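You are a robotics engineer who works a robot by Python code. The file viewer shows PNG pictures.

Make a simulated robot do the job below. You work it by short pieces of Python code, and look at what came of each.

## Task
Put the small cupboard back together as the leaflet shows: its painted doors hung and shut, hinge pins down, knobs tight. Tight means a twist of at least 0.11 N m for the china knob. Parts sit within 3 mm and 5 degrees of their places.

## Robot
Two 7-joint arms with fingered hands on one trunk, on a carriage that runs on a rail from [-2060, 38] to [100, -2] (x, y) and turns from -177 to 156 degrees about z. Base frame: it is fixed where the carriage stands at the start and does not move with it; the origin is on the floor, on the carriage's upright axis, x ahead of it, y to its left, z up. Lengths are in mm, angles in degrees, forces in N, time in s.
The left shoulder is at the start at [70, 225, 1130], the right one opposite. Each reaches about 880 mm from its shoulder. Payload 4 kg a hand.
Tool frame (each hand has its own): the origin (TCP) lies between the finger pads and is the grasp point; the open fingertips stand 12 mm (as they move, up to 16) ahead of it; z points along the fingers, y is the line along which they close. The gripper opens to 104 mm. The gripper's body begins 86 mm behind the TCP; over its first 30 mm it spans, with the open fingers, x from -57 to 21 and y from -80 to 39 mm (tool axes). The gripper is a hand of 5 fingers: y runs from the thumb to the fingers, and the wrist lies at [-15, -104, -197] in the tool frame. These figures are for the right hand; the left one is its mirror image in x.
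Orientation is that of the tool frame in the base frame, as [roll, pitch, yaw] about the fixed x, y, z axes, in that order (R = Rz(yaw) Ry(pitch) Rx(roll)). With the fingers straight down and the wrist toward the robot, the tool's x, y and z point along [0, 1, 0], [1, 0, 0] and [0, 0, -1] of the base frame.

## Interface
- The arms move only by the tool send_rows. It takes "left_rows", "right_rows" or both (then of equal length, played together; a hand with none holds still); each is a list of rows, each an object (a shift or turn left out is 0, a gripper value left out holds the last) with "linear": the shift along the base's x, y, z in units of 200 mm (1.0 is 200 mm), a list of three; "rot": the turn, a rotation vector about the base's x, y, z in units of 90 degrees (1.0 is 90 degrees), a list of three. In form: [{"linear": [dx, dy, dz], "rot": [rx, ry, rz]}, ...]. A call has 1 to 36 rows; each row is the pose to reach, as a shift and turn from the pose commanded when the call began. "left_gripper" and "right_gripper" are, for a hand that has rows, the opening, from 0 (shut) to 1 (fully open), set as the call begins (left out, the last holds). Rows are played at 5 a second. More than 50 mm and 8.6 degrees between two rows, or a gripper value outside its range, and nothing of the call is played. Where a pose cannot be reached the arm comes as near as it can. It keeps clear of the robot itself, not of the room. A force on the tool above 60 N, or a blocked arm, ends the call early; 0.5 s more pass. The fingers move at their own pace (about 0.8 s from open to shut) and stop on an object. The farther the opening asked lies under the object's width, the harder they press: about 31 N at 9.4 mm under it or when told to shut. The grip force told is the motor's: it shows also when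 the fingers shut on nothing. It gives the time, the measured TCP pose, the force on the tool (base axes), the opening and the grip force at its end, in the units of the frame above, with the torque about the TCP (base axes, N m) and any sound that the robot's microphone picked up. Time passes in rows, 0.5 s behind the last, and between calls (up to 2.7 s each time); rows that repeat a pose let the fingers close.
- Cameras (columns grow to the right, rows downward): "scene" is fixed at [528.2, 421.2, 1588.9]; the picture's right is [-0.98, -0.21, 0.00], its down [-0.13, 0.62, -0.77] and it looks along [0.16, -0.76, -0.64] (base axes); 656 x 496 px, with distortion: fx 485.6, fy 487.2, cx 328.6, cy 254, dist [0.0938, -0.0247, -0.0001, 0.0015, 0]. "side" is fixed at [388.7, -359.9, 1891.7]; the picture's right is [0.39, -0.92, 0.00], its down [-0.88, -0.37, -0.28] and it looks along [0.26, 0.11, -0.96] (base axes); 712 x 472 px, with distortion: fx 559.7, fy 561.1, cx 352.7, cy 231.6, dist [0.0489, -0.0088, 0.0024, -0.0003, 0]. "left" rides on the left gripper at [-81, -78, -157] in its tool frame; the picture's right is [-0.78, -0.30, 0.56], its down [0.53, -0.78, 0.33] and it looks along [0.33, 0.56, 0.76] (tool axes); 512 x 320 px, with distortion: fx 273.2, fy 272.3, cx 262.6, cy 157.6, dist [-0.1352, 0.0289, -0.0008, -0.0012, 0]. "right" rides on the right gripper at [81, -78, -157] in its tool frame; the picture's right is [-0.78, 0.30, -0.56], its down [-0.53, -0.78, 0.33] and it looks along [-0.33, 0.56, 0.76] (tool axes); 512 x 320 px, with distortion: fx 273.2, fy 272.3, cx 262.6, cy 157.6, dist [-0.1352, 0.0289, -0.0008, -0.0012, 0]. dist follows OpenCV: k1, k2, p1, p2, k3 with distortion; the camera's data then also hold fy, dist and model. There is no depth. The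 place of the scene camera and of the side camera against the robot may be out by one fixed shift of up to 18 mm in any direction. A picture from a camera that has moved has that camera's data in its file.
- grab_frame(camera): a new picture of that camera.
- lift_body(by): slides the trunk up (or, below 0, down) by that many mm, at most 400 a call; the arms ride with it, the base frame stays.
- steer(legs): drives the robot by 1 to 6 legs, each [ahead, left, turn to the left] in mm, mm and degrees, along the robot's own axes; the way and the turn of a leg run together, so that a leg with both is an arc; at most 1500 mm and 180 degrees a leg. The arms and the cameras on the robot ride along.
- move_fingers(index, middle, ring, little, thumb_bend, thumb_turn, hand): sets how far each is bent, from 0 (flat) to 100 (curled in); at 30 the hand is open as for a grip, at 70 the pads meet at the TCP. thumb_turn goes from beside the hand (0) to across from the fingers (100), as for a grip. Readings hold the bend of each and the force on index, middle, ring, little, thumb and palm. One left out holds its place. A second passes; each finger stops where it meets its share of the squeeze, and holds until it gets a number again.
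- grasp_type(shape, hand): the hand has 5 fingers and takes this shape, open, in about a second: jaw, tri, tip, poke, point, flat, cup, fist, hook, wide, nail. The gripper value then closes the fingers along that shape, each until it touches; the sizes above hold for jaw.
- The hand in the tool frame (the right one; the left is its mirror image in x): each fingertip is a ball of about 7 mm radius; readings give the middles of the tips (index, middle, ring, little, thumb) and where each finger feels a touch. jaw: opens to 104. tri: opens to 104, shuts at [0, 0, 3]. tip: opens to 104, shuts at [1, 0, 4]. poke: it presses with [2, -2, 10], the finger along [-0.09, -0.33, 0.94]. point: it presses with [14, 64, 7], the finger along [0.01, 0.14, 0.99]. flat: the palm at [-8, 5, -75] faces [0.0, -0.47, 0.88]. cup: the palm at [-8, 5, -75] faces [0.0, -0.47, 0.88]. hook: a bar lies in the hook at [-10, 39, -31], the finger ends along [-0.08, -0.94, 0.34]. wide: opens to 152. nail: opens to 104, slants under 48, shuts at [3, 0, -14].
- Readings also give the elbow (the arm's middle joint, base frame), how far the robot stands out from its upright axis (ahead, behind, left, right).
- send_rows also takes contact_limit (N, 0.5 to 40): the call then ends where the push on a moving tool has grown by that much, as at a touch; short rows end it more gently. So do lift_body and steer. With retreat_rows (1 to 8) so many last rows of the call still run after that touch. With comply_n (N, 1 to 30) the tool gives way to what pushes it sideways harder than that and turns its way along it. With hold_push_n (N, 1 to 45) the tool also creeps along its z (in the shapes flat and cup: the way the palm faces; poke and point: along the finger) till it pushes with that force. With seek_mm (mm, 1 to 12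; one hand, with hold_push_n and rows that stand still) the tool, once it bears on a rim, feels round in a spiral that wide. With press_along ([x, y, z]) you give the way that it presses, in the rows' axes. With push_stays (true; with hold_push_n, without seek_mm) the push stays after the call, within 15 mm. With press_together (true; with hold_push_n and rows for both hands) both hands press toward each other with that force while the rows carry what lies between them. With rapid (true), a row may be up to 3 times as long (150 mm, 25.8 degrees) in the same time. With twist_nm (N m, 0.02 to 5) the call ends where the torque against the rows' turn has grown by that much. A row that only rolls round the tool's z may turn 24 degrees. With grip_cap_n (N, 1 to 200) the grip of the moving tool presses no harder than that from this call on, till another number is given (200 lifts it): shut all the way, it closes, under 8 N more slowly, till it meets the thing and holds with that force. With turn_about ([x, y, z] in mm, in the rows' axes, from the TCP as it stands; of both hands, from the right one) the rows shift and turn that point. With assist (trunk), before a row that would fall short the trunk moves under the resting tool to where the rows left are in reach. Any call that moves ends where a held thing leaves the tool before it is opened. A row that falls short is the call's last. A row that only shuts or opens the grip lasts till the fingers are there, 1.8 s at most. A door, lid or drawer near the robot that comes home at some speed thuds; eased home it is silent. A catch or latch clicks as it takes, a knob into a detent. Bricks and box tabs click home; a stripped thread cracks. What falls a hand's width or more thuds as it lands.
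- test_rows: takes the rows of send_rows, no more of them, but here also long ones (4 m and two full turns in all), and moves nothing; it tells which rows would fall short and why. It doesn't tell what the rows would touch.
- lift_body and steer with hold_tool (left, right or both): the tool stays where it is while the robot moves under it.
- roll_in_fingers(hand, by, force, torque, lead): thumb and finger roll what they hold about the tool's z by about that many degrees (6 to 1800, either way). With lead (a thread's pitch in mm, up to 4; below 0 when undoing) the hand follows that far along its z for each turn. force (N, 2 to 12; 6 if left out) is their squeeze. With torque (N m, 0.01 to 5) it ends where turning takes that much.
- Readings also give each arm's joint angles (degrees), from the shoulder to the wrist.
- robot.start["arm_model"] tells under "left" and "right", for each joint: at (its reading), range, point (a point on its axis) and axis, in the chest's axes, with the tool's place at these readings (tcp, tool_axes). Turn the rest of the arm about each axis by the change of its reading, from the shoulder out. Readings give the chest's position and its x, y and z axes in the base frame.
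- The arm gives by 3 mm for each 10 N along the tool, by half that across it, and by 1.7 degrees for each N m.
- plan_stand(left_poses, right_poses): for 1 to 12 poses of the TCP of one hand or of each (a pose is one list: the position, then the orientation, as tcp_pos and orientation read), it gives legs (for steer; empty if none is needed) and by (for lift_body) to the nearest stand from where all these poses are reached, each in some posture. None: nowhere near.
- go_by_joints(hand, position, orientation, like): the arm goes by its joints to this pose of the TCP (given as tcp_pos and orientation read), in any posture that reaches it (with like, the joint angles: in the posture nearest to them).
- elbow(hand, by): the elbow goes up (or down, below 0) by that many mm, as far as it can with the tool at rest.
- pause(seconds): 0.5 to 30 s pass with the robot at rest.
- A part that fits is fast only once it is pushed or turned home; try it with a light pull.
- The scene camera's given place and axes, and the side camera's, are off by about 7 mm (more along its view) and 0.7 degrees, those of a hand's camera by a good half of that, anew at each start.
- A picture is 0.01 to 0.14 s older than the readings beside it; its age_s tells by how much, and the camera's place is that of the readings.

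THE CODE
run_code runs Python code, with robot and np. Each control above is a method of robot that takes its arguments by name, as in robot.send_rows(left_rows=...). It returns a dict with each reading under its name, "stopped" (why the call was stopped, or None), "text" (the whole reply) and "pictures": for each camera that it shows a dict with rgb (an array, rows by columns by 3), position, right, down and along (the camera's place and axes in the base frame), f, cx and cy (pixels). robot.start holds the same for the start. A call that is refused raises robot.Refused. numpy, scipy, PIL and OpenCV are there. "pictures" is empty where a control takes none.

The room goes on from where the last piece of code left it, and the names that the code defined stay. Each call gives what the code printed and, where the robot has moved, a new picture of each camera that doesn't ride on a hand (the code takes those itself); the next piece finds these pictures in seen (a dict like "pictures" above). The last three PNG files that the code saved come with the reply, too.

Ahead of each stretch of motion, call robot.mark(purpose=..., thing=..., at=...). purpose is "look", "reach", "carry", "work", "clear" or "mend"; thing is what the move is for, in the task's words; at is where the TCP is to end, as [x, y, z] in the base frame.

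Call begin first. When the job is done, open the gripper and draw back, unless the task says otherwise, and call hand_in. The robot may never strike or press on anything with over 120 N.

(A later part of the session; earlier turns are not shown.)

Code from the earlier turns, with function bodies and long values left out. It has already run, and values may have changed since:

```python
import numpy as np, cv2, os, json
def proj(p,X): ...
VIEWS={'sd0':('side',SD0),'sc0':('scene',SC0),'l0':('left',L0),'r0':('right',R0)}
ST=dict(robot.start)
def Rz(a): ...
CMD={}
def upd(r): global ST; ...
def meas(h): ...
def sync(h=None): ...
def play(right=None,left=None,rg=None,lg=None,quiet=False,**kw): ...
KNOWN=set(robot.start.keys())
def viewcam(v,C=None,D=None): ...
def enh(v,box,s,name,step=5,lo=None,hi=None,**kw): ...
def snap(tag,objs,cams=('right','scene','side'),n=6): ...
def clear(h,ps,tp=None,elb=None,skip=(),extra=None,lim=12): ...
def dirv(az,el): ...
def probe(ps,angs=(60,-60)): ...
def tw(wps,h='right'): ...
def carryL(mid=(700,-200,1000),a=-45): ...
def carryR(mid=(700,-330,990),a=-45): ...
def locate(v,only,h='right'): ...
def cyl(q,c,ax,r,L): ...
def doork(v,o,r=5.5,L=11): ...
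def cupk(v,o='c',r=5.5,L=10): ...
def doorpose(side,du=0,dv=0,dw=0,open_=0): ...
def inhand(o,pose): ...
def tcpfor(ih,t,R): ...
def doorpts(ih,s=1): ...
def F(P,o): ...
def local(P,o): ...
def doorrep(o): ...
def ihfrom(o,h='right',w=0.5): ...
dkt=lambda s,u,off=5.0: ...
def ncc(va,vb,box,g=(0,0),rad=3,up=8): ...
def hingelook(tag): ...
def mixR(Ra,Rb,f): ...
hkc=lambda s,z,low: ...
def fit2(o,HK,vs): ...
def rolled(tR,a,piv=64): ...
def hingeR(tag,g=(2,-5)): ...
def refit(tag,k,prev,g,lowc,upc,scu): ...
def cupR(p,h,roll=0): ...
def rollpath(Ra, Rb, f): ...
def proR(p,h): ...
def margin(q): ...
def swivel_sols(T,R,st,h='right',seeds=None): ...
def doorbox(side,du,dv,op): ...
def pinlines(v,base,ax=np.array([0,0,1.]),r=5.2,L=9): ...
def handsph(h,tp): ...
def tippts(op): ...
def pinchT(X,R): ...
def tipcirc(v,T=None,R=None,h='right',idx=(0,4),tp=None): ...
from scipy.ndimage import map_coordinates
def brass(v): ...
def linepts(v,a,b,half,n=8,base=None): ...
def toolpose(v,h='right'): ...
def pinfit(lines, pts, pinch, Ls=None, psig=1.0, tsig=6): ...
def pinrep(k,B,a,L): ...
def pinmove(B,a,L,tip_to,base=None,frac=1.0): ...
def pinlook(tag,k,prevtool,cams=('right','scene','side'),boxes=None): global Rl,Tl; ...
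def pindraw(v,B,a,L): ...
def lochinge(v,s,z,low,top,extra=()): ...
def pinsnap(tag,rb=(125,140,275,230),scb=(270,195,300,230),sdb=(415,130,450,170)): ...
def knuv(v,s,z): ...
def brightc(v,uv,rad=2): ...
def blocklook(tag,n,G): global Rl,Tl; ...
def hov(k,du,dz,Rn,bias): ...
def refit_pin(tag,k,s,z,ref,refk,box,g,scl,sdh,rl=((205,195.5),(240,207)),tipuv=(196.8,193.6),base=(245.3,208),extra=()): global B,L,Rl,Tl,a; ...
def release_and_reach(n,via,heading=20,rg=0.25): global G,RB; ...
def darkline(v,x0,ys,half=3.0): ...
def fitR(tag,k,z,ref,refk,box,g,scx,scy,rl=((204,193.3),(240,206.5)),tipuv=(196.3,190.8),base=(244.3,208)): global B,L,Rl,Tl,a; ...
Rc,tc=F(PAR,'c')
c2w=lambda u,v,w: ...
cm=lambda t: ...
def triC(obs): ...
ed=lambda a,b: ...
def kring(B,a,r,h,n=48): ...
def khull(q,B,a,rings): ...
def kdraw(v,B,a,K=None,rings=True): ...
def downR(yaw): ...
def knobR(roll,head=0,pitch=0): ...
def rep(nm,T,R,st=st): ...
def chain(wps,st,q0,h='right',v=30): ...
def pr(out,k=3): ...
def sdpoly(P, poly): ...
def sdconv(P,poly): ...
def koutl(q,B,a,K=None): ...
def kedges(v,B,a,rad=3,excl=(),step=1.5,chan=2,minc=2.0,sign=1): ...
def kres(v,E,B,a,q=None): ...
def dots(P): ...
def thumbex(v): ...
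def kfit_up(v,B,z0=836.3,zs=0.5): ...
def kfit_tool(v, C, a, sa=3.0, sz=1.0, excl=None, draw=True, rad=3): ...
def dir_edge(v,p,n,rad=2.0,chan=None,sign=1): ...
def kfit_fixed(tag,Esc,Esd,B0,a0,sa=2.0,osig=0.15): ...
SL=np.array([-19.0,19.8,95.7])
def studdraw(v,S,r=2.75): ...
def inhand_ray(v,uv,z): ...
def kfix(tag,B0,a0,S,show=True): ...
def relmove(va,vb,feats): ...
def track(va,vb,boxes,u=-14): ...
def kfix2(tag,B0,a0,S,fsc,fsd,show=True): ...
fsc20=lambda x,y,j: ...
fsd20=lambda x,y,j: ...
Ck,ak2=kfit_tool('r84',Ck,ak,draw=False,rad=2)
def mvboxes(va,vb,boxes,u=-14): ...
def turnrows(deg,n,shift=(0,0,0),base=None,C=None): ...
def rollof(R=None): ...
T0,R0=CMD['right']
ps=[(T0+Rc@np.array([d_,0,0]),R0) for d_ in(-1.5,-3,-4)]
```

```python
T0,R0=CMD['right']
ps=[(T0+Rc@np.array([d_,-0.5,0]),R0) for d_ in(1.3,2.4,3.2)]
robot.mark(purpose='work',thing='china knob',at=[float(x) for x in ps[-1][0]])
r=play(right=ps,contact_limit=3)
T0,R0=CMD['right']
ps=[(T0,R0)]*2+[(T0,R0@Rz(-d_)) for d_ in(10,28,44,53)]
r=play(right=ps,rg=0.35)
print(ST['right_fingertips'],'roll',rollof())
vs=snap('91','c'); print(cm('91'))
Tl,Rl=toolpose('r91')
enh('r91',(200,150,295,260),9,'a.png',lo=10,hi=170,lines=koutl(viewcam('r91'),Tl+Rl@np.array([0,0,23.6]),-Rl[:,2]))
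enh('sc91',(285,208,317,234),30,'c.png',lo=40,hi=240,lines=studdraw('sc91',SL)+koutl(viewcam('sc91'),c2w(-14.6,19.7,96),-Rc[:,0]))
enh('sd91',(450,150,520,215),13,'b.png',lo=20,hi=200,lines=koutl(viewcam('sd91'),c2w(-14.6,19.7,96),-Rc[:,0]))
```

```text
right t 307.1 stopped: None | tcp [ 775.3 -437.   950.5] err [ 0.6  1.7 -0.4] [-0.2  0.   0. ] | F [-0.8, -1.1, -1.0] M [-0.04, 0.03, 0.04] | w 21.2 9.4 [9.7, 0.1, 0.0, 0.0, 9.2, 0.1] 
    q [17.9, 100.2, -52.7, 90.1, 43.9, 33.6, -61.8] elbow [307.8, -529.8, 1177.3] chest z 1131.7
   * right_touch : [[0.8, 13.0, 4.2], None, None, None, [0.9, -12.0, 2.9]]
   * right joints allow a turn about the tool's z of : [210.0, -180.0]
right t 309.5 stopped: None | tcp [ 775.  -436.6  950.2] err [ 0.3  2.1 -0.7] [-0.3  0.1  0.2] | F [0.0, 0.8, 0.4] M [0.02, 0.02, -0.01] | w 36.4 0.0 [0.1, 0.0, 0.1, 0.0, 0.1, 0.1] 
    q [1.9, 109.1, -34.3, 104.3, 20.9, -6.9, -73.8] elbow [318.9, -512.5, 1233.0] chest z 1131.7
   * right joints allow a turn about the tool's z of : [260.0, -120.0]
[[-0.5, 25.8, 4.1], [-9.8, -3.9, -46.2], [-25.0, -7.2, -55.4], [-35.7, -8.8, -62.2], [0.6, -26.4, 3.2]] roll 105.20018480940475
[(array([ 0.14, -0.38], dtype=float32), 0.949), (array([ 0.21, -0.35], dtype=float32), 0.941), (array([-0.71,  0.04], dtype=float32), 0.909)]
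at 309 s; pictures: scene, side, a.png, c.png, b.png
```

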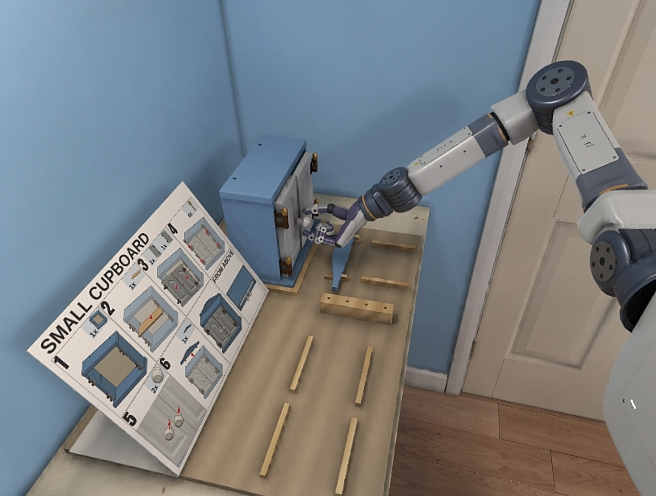

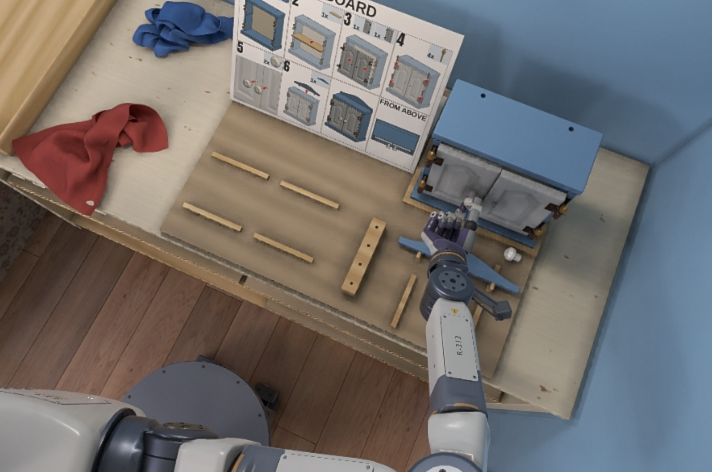

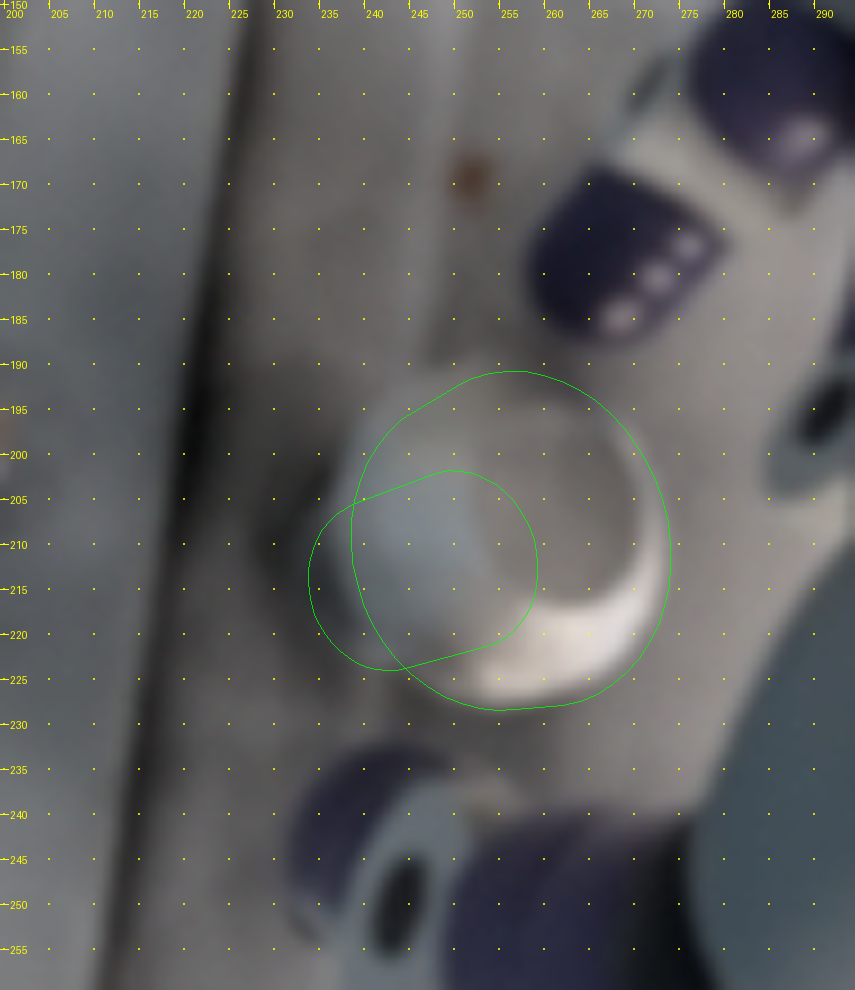

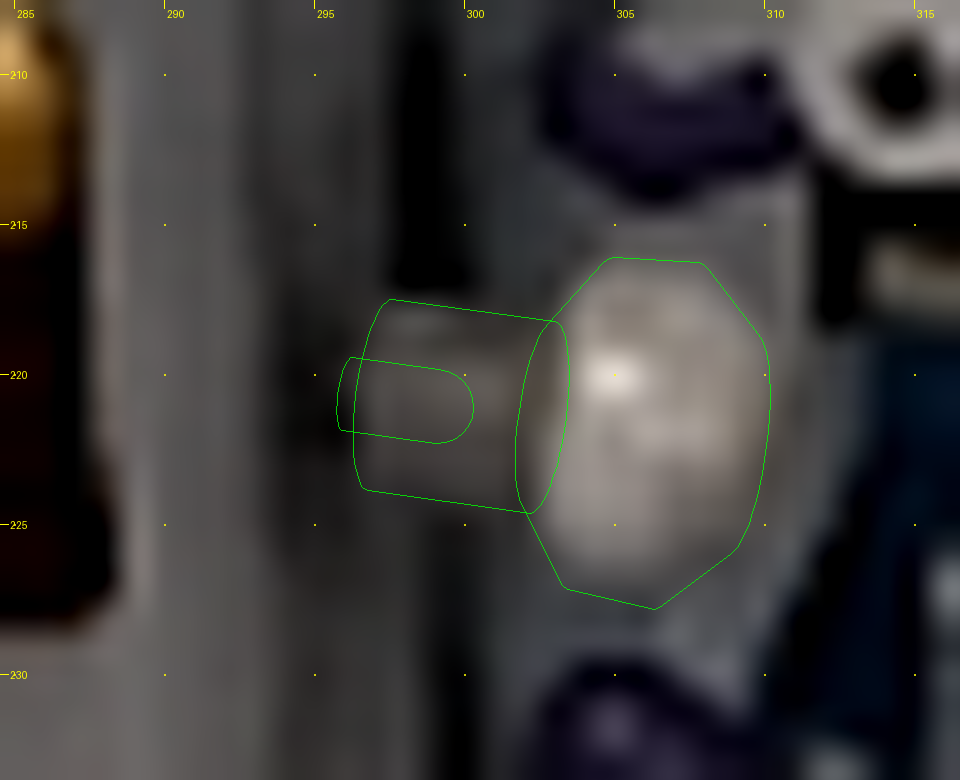

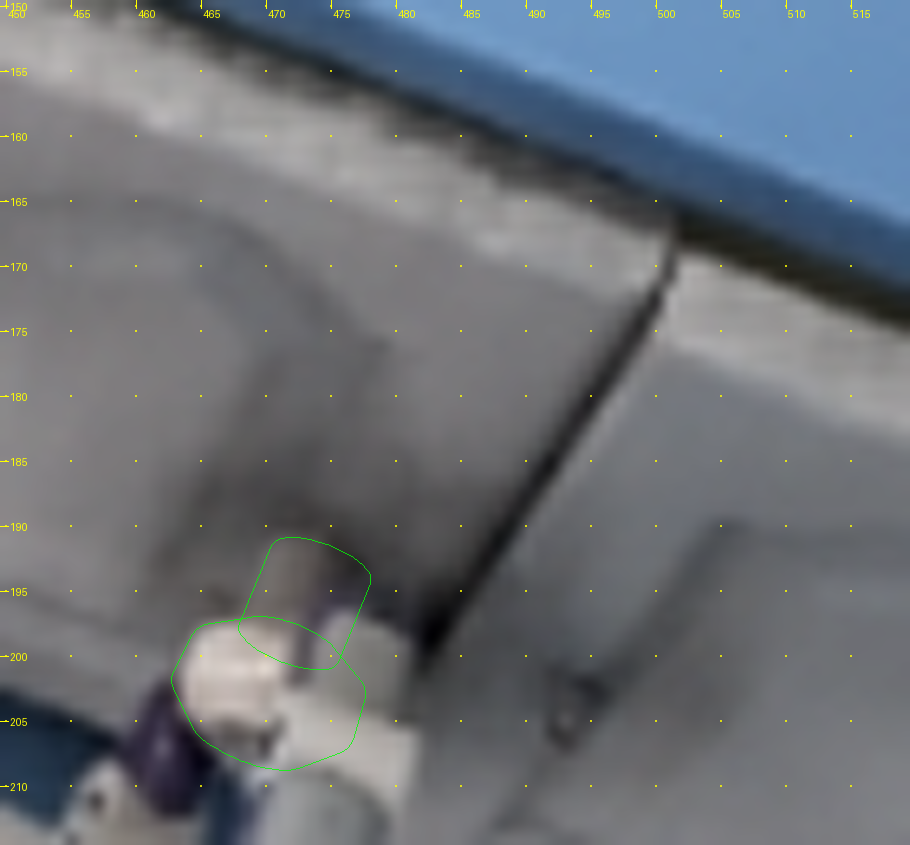

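```python
robot.mark(purpose='work',thing='china knob',at=[float(x) for x in meas('right')[0]])
def rollk(**kw):
    r=upd(robot.roll_in_fingers(hand='right',**kw)); print('t',r['time'],'stopped:',r['stopped'],'| tcp',ST['right_tcp_pos'],'roll',round(rollof(),1),'w',ST['right_grip_width'],ST['right_fingertips'][0],ST['right_fingertips'][4])
    for k,v in r.items():
        if k not in KNOWN: print('*',k,':',v)
    return r
r=rollk(by=360,force=8,lead=1.25)
vs=snap('92','c'); print(cm('92'))
Tl,Rl=toolpose('r92')
print('knob shift in scene',ncc('sc91','sc92',(302,216,311,228),(0,0),3))
enh('r92',(200,150,295,260),9,'a.png',lo=10,hi=170,lines=koutl(viewcam('r92'),Tl+Rl@np.array([0,0,23.6]),-Rl[:,2]))
enh('sc92',(285,208,317,234),30,'c.png',lo=40,hi=240,lines=studdraw('sc92',SL)+koutl(viewcam('sc92'),c2w(-14.6,19.7,96),-Rc[:,0]))
enh('sd92',(450,150,520,215),13,'b.png',lo=20,hi=200,lines=koutl(viewcam('sd92'),c2w(-14.6,19.7,96),-Rc[:,0]))
```

```text
t 330.4 stopped: None | tcp [775.1, -438.3, 949.9] roll 105.5 w 24.9 [8.6, 20.2, 4.8] [-7.2, -20.1, 2.7]
* left_mean force : [0.01, -0.05, 0.13]
* right_mean force : [-0.24, -0.09, 0.24]
* fingers rolled : 361.0
* strokes : 9
[(array([ 0.13, -0.38], dtype=float32), 0.952), (array([ 0.19, -0.36], dtype=float32), 0.935), (array([-0.67,  0.04], dtype=float32), 0.919)]
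knob shift in scene (array([0., 1.]), 0.821)
at 330 s; pictures: scene, side, a.png, c.png, b.png
```

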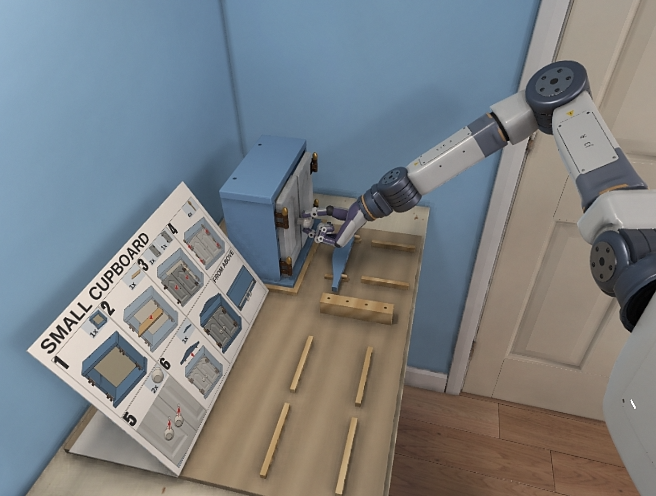

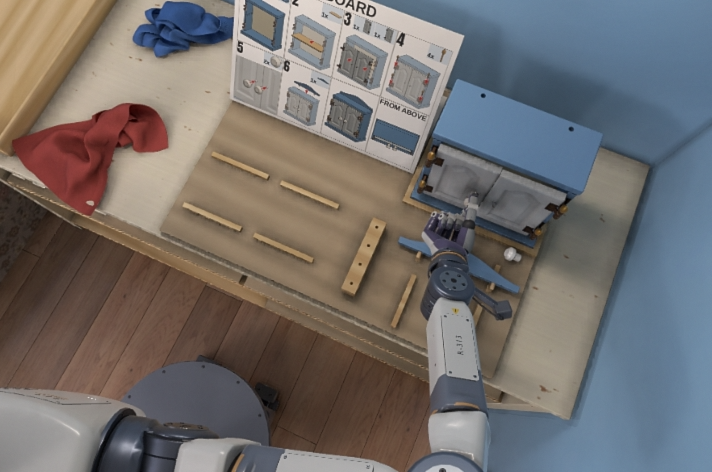

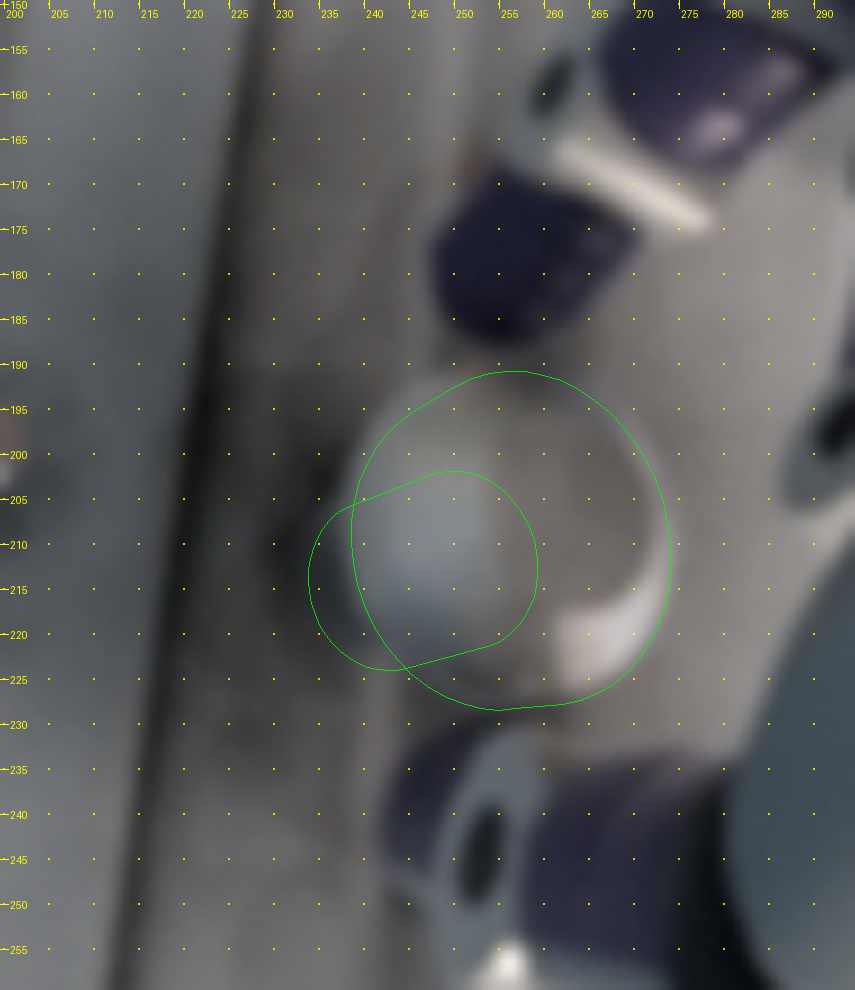

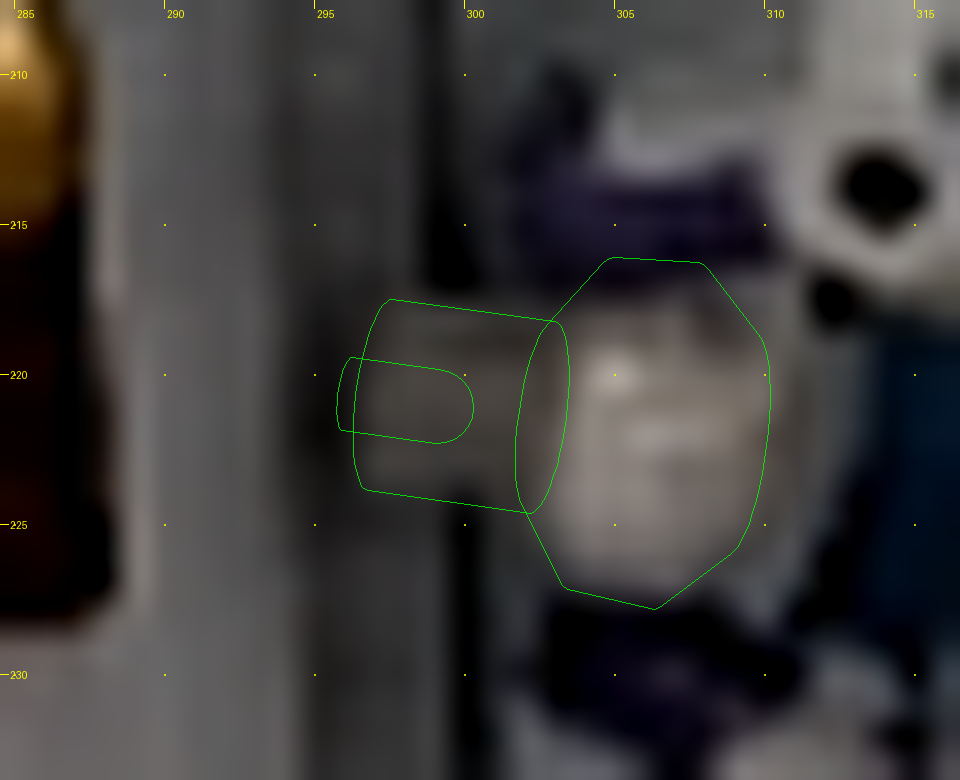

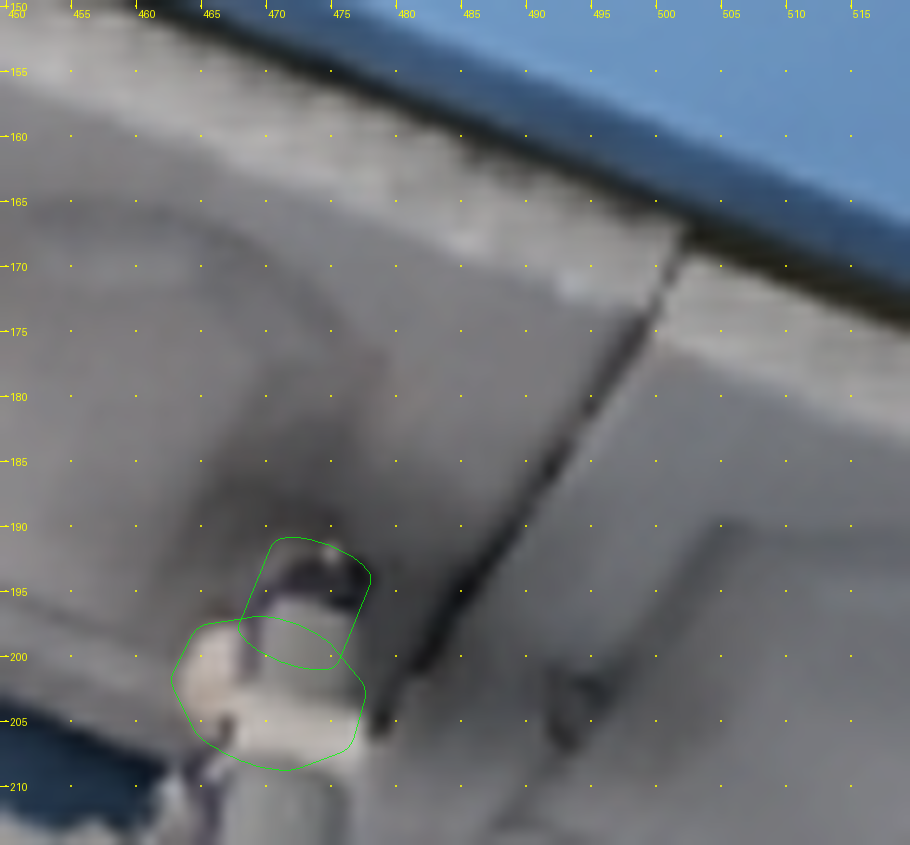

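```python
robot.mark(purpose='work',thing='china knob',at=[float(x) for x in meas('right')[0]])
r=rollk(by=600,force=8,lead=1.5,torque=0.16)
vs=snap('93','c'); print(cm('93'))
Tl,Rl=toolpose('r93')
enh('r93',(200,150,295,260),9,'a.png',lo=10,hi=170,lines=koutl(viewcam('r93'),Tl+Rl@np.array([0,0,23.6]),-Rl[:,2]))
enh('sc93',(285,208,317,234),30,'c.png',lo=40,hi=240,lines=studdraw('sc93',SL)+koutl(viewcam('sc93'),c2w(-12.2,19.7,96),-Rc[:,0]))
enh('sd93',(450,150,520,215),13,'b.png',lo=20,hi=200,lines=koutl(viewcam('sd93'),c2w(-12.2,19.7,96),-Rc[:,0]))
```

```text
t 368.7 stopped: the twist at the wrist rose to the torque asked for | tcp [781.3, -438.9, 953.6] roll 150.8 w 23.5 [1.4, 15.8, 3.6] [-3.0, -15.6, 2.0]
* left_mean force : [0.16, -0.06, -0.14]
* right_mean force : [0.03, 0.52, -0.06]
* right_touch : [[1.2, 15.8, -5.1], None, None, None, [0.3, -17.0, 10.8]]
* fingers rolled : 407.0
* strokes : 11
[(array([ 0.16, -0.37], dtype=float32), 0.954), (array([ 0.19, -0.32], dtype=float32), 0.941), (array([-0.62,  0.02], dtype=float32), 0.938)]
at 369 s; pictures: scene, side, a.png, c.png, b.png
```

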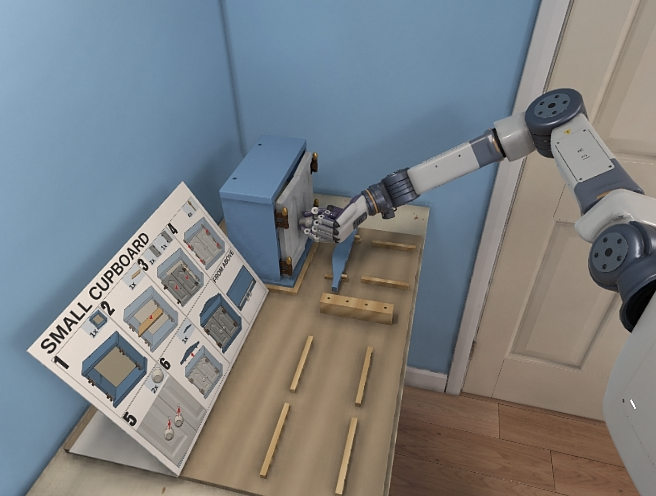

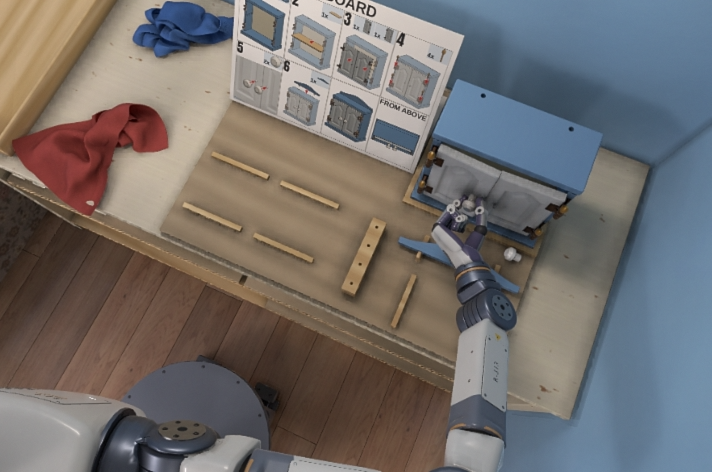

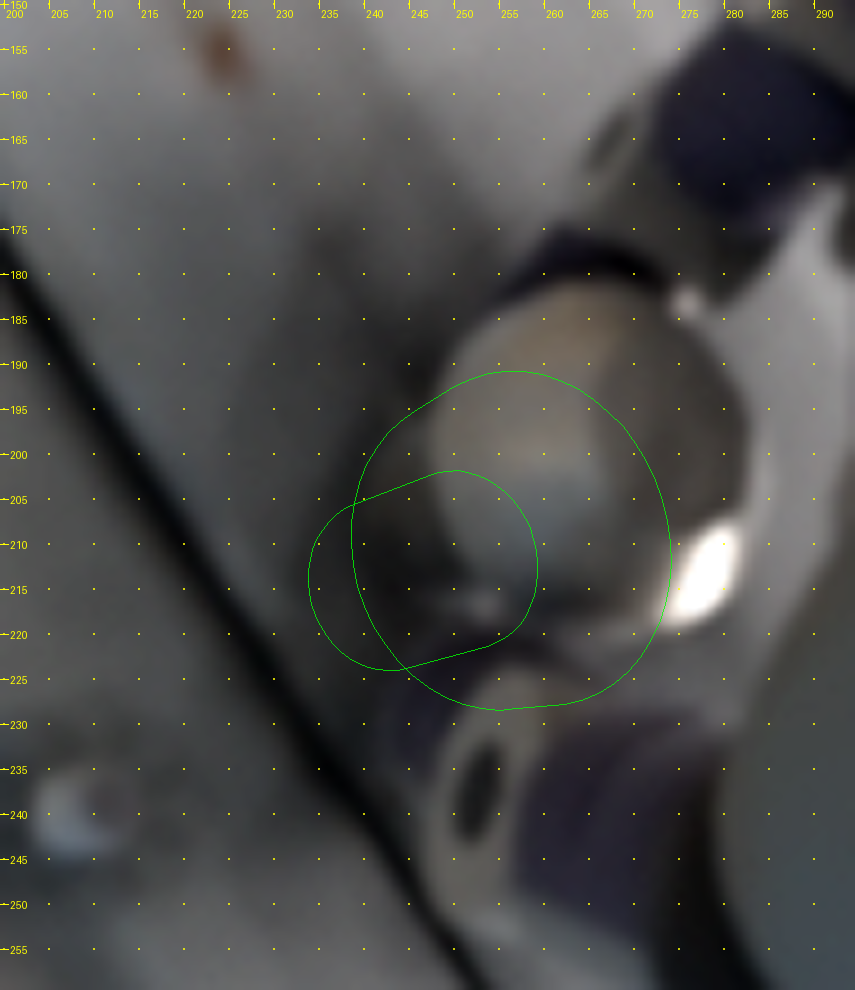

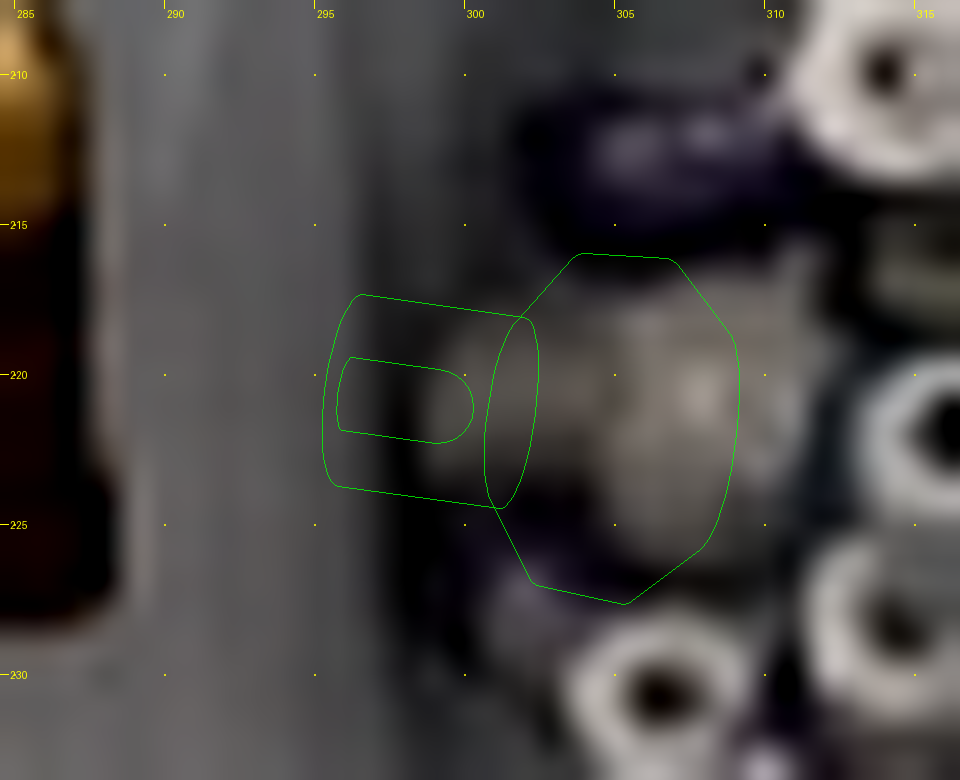

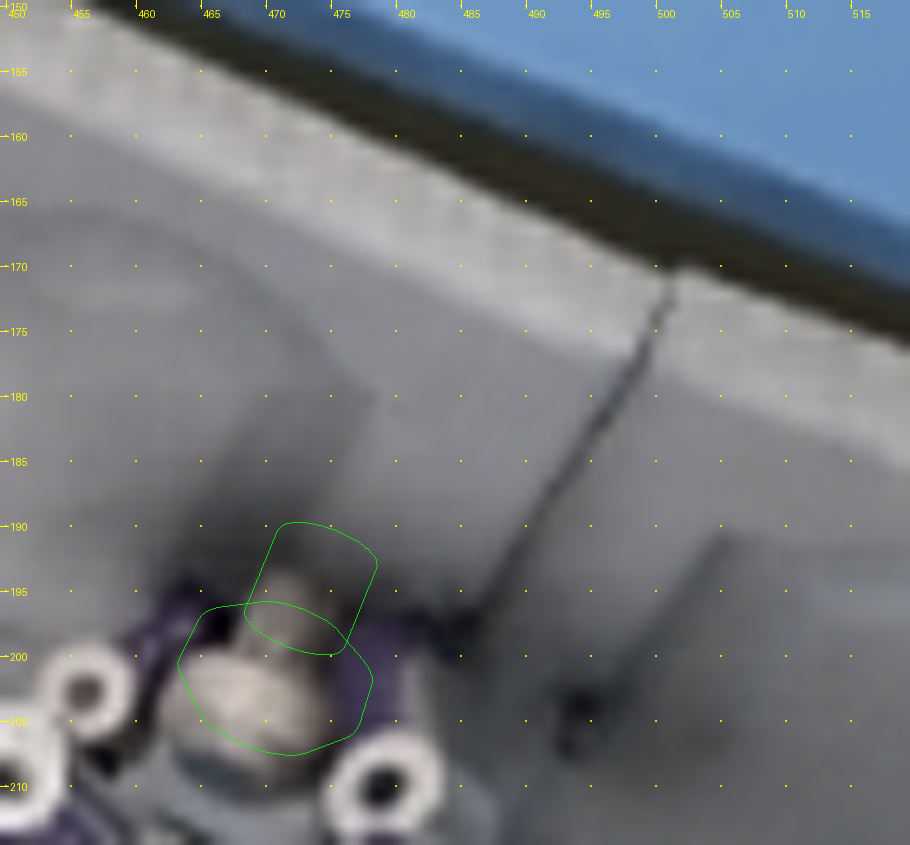

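```python
B,a=kfix2('93',c2w(-19.5,20.3,96),-Rc[:,0],SL,lambda x,y,j:x<13,lambda x,y,j:y<13,show=False)
sync('right'); T0,R0=CMD['right']
Tt=np.array([775.0,-436.6,950.2])+Rc@np.array([(Rc.T@(B-tc))[0]+14.6,0.3,-0.3]); Rt=knobR(105)
ps=[(T0,R0)]*2+[(T0+(Tt-T0)*f,mixR(R0,Rt,g)) for f,g in((0.3,0.05),(0.7,0.2),(1,0.38),(1,0.56),(1,0.74),(1,0.9),(1,1))]
robot.mark(purpose='reach',thing='china knob',at=[float(x) for x in Tt])
r=play(right=ps,rg=0.38)
vs=snap('94','c'); print(cm('94'))
Tl,Rl=toolpose('r94')
enh('r94',(200,150,295,260),9,'a.png',lo=10,hi=170,lines=koutl(viewcam('r94'),Tl+Rl@np.array([0,0,23.6]),-Rl[:,2]))
B,a=kfix2('94',B,a,SL,lambda x,y,j:x<14,lambda x,y,j:(x<0)&(y<13))
```

```text
mouth [-20.19  19.62  96.3 ] dir [-0.9 -1. ] off [-0.23 -0.1 ] sig [0.26 0.41 0.78]
mouth [-20.55  19.3   95.53] dir [-1.4 -1.3] off [0.05 0.05] sig [0.21 0.36 0.68]
right t 371.6 stopped: None | tcp [ 767.3 -436.5  950.8] err [-1.8 -0.3  0.9] [0.1 0.1 0.1] | F [0.4, 1.1, 0.8] M [-0.01, 0.01, -0.01] | w 41.5 0.1 [0.0, 0.0, 0.0, 0.0, 0.0, 0.0] 
    q [5.4, 109.2, -37.6, 105.8, 22.4, -7.5, -76.0] elbow [312.3, -516.3, 1235.2] chest z 1131.7
   * right joints allow a turn about the tool's z of : [260.0, -120.0]
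[(array([ 0.18, -0.35], dtype=float32), 0.952), (array([ 0.23, -0.33], dtype=float32), 0.942), (array([-0.65,  0.02], dtype=float32), 0.921)]
mouth [-20.64  19.99  95.06] dir [0.3 0.3] off [-0.22  0.04] sig [0.25 0.53 0.9 ]
mouth [-20.74  19.51  95.11] dir [-1.4  1.2] off [-0.08 -0.01] sig [0.26 0.52 0.99]
at 372 s; pictures: scene, side, a.png, b.png, c.png
```

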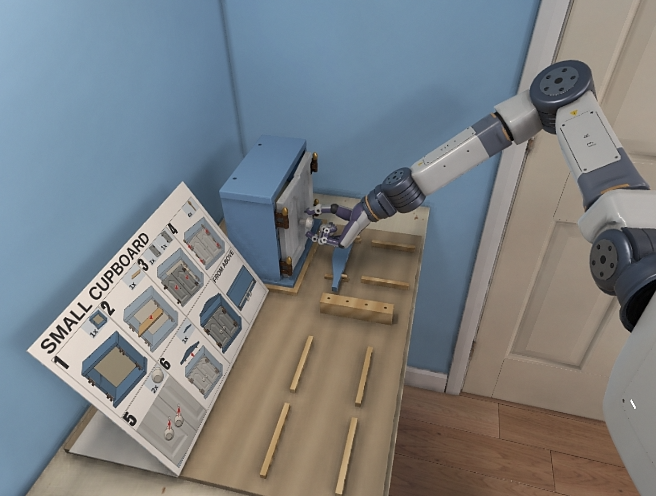

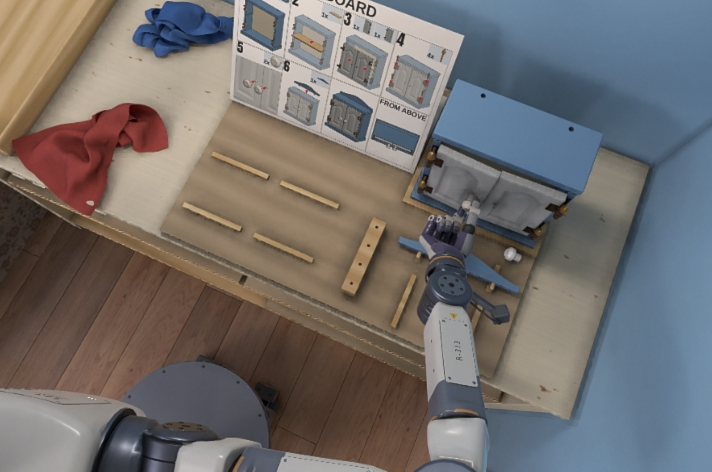

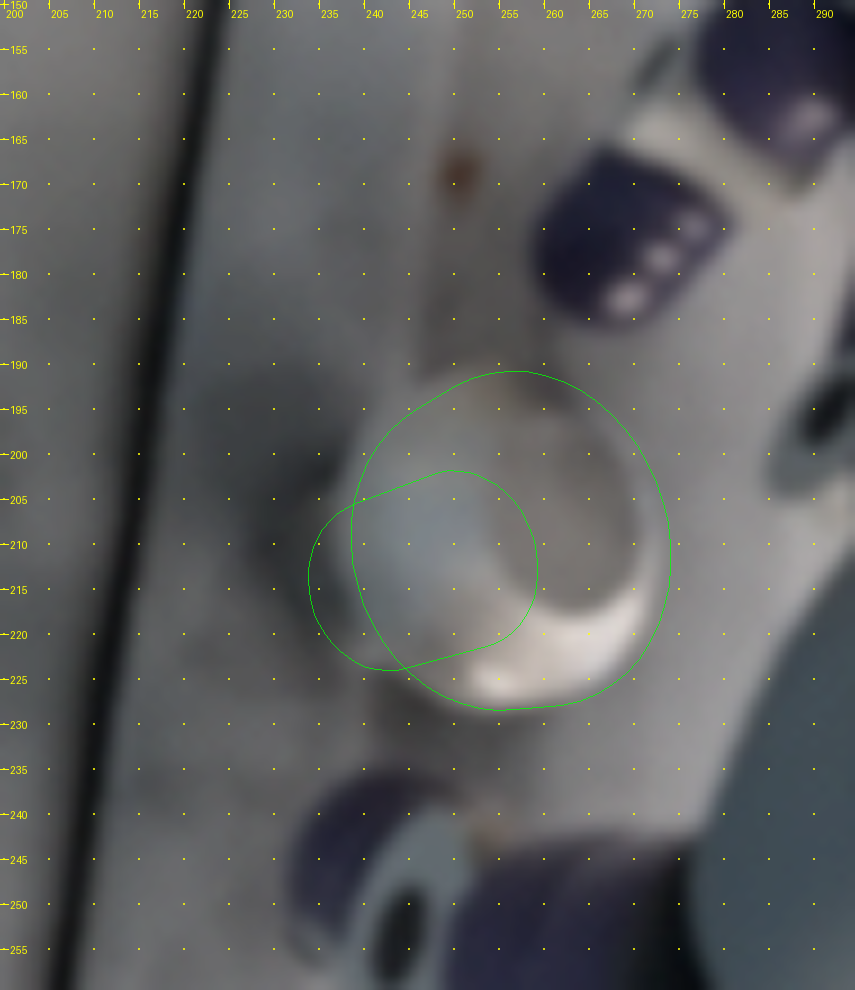

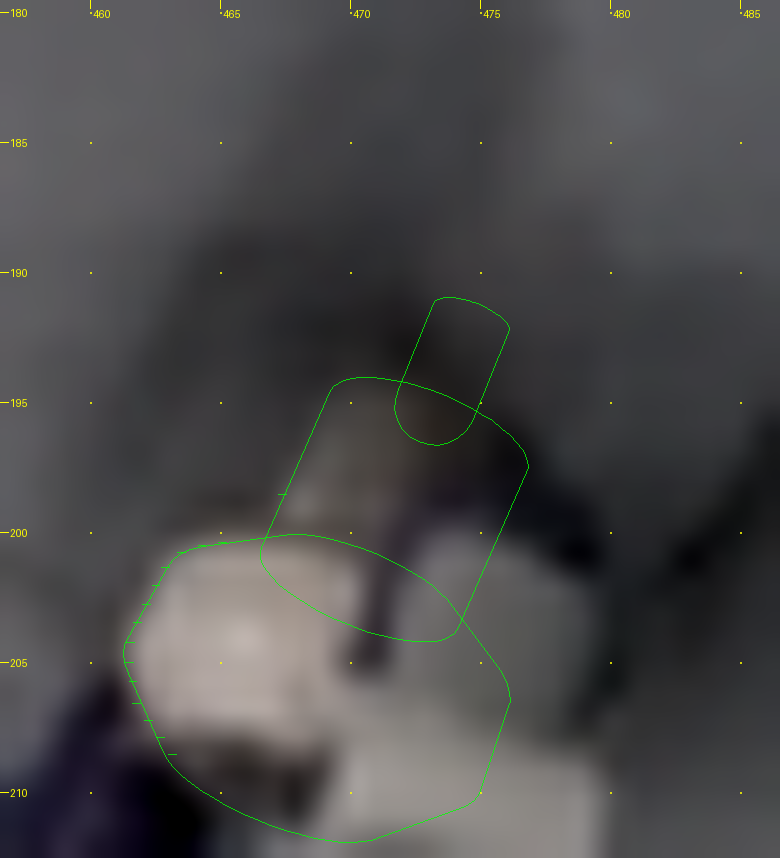

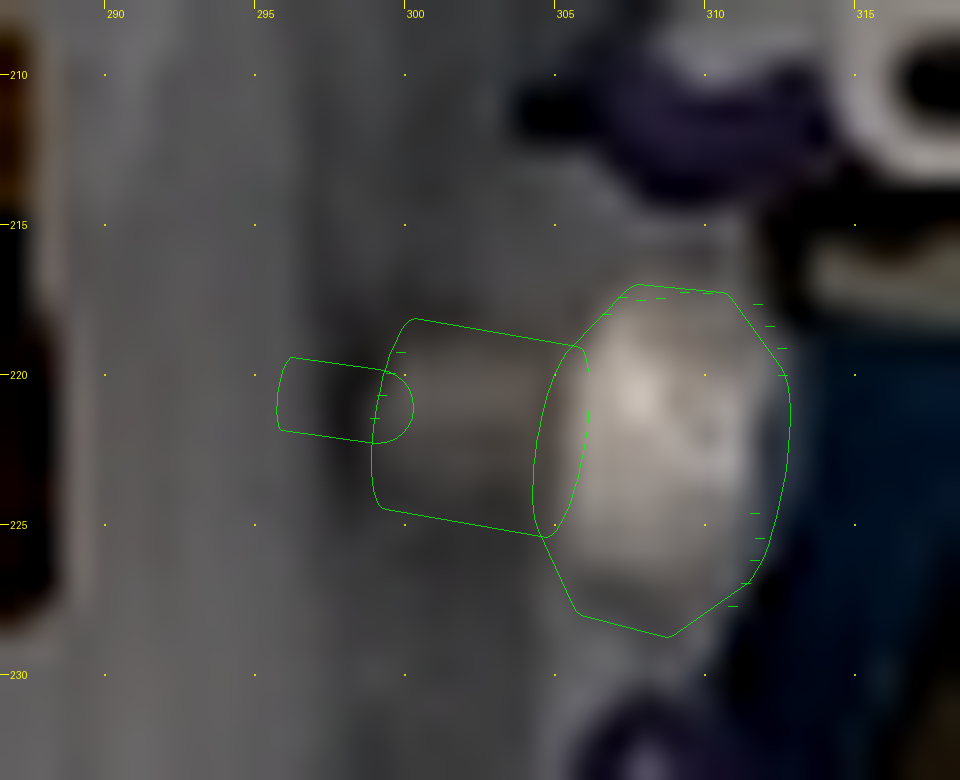

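```python
def dooru(v,vv,side=1):
    # u of the door's top front edge at lateral place vv
    q=viewcam(v); g=VIEWS[v][1]['rgb'].astype(float).mean(2); us=np.arange(-24,-7,0.1); acc=np.zeros(len(us))
    for dv in np.linspace(-7,7,9):
        P=proj(q,np.array([c2w(u_,vv+dv,200.7) for u_ in us])); acc+=map_coordinates(g,[P[:,1],P[:,0]],order=3)
    return round(us[np.gradient(acc).argmax()],1)
for t in('73','78','79','88','89','90','91','92','93','94'): print(t,[dooru('sd'+t,vv) for vv in(90,50,20,-20,-50,-90)])
from PIL import Image
ims=[]
for t in('78','79','91','92','94'):
    enh('r'+t,(235,160,280,232),8,'tmp.png',lo=40,hi=130); ims.append(Image.open('tmp.png').copy())
W=Image.new('RGB',(sum(i.width for i in ims),ims[0].height)); x=0
for i in ims: W.paste(i,(x,0)); x+=i.width
W.save('a.png')
```

```text
73 [np.float64(-15.0), np.float64(-13.7), np.float64(-12.9), np.float64(-15.7), np.float64(-15.4), np.float64(-24.0)]
78 [np.float64(-15.0), np.float64(-13.7), np.float64(-13.0), np.float64(-16.0), np.float64(-15.4), np.float64(-24.0)]
79 [np.float64(-24.0), np.float64(-13.4), np.float64(-12.7), np.float64(-16.7), np.float64(-16.3), np.float64(-24.0)]
88 [np.float64(-24.0), np.float64(-12.8), np.float64(-12.4), np.float64(-15.0), np.float64(-15.3), np.float64(-16.3)]
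89 [np.float64(-24.0), np.float64(-13.2), np.float64(-12.3), np.float64(-16.9), np.float64(-16.6), np.float64(-16.3)]
90 [np.float64(-15.5), np.float64(-15.3), np.float64(-15.4), np.float64(-16.8), np.float64(-16.6), np.float64(-16.3)]
91 [np.float64(-24.0), np.float64(-13.0), np.float64(-12.5), np.float64(-15.2), np.float64(-16.4), np.float64(-16.1)]
92 [np.float64(-24.0), np.float64(-14.5), np.float64(-14.2), np.float64(-15.2), np.float64(-16.2), np.float64(-16.2)]
93 [np.float64(-16.0), np.float64(-18.5), np.float64(-20.4), np.float64(-18.8), np.float64(-18.0), np.float64(-16.8)]
94 [np.float64(-17.0), np.float64(-19.8), np.float64(-21.5), np.float64(-17.1), np.float64(-15.8), np.float64(-16.7)]
at 372 s; pictures: tmp.png, a.png
```

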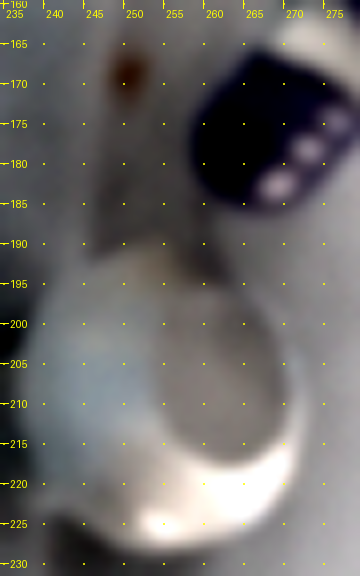

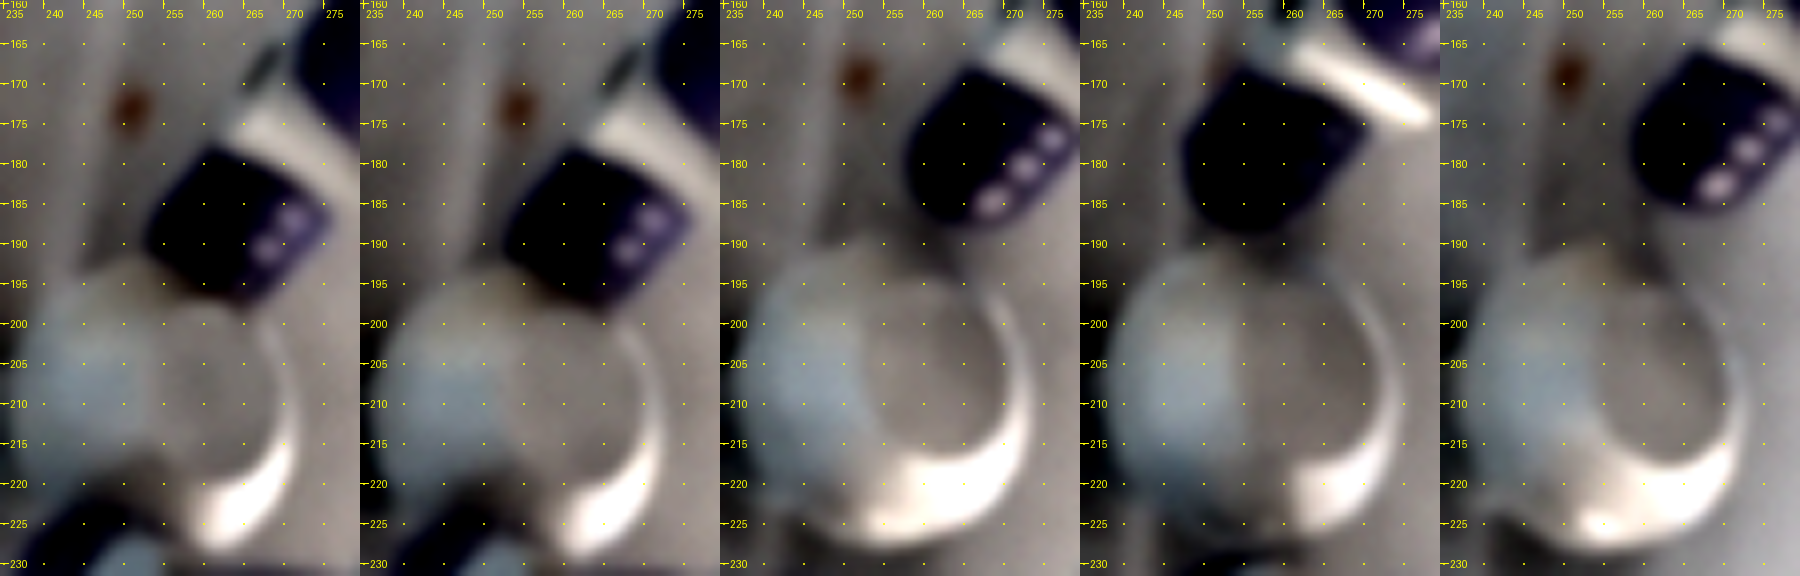

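```python
T0,R0=CMD['right']
Tn=T0+Rc@np.array([1.0,0,0])
robot.mark(purpose='reach',thing='china knob',at=[float(x) for x in Tn])
r=play(right=[(Tn,R0)]*3,rg=0.0,grip_cap_n=14)
print(ST['right_fingertips'])
T0,R0=CMD['right']
ps=[(T0+Rc@np.array([d_,-d_*0.15,0]),R0) for d_ in(1.5,3.5,5.5,7,8.2,9.2,10,10.7)]
robot.mark(purpose='work',thing='left door',at=[float(x) for x in ps[-1][0]])
r=play(right=ps,contact_limit=2.5)
print(ST['right_fingertips'])
vs=snap('95','c'); print(cm('95'),[float(dooru('sd95',vv)) for vv in(50,20,-20,-50)])
enh('r95',(200,150,295,260),9,'a.png',lo=10,hi=170)
enh('sd95',(450,150,520,215),13,'b.png',lo=20,hi=200,lines=koutl(viewcam('sd95'),c2w(-12.2,19.7,96),-Rc[:,0]))
```

```text
right t 373.5 stopped: None | tcp [ 769.1 -436.   950.8] err [-1.   0.2  0.9] [ 0.2 -0.   0.1] | F [-0.4, 0.6, 0.0] M [0.0, -0.03, -0.02] | w 22.2 13.4 [11.7, 0.1, 0.1, 0.0, 12.2, 0.0] 
    q [4.8, 109.2, -36.9, 105.6, 22.6, -7.4, -76.0] elbow [315.4, -514.5, 1233.8] chest z 1131.7
   * left_mean force : [-0.36, 0.18, 0.19]
   * right_mean force : [0.17, 0.16, 0.69]
   * right_touch : [[0.2, 12.6, 2.6], None, None, None, [0.7, -12.1, 3.5]]
   * right joints allow a turn about the tool's z of : [260.0, -120.0]
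[[-0.9, 17.1, 3.0], [-8.3, -2.3, -54.5], [-24.9, -7.5, -60.5], [-35.2, -8.6, -67.2], [0.3, -18.1, 2.7]]
right t 375.2 stopped: stopped in row 6 (right hand): the force on the tool changed by as much as was asked; the commanded pose now lies on the row's line, as far along as the tool got | tcp [ 775.3 -436.6  949.8] err [-5.4  1.4 -0.1] [ 0.1 -0.   0.1] | F [-1.1, 0.2, 1.1] M [0.06, -0.02, -0.03] | w 22.1 13.8 [11.7, 0.0, 0.0, 0.0, 13.5, 0.0] 
    q [1.8, 109.0, -34.2, 104.1, 23.2, -6.8, -76.2] elbow [318.6, -513.6, 1231.3] chest z 1131.7
   * right_touch : [[0.5, 12.4, 2.6], None, None, None, [-0.3, -12.7, 3.7]]
   * right joints allow a turn about the tool's z of : [260.0, -120.0]
   * stopped in row 6 (right hand) : the force on the tool changed by as much as was asked; the commanded pose now lies on the row's line, as far along as the tool got
[[-0.9, 17.1, 3.0], [-8.0, -1.6, -59.6], [-24.4, -5.1, -65.8], [-36.8, -5.0, -71.1], [0.3, -18.1, 2.7]]
[(array([ 0.17, -0.38], dtype=float32), 0.954), (array([ 0.21, -0.36], dtype=float32), 0.941), (array([-0.64, -0.  ], dtype=float32), 0.92)] [-15.3, -16.0, -17.0, -15.9]
at 375 s; pictures: scene, side, a.png, b.png
```

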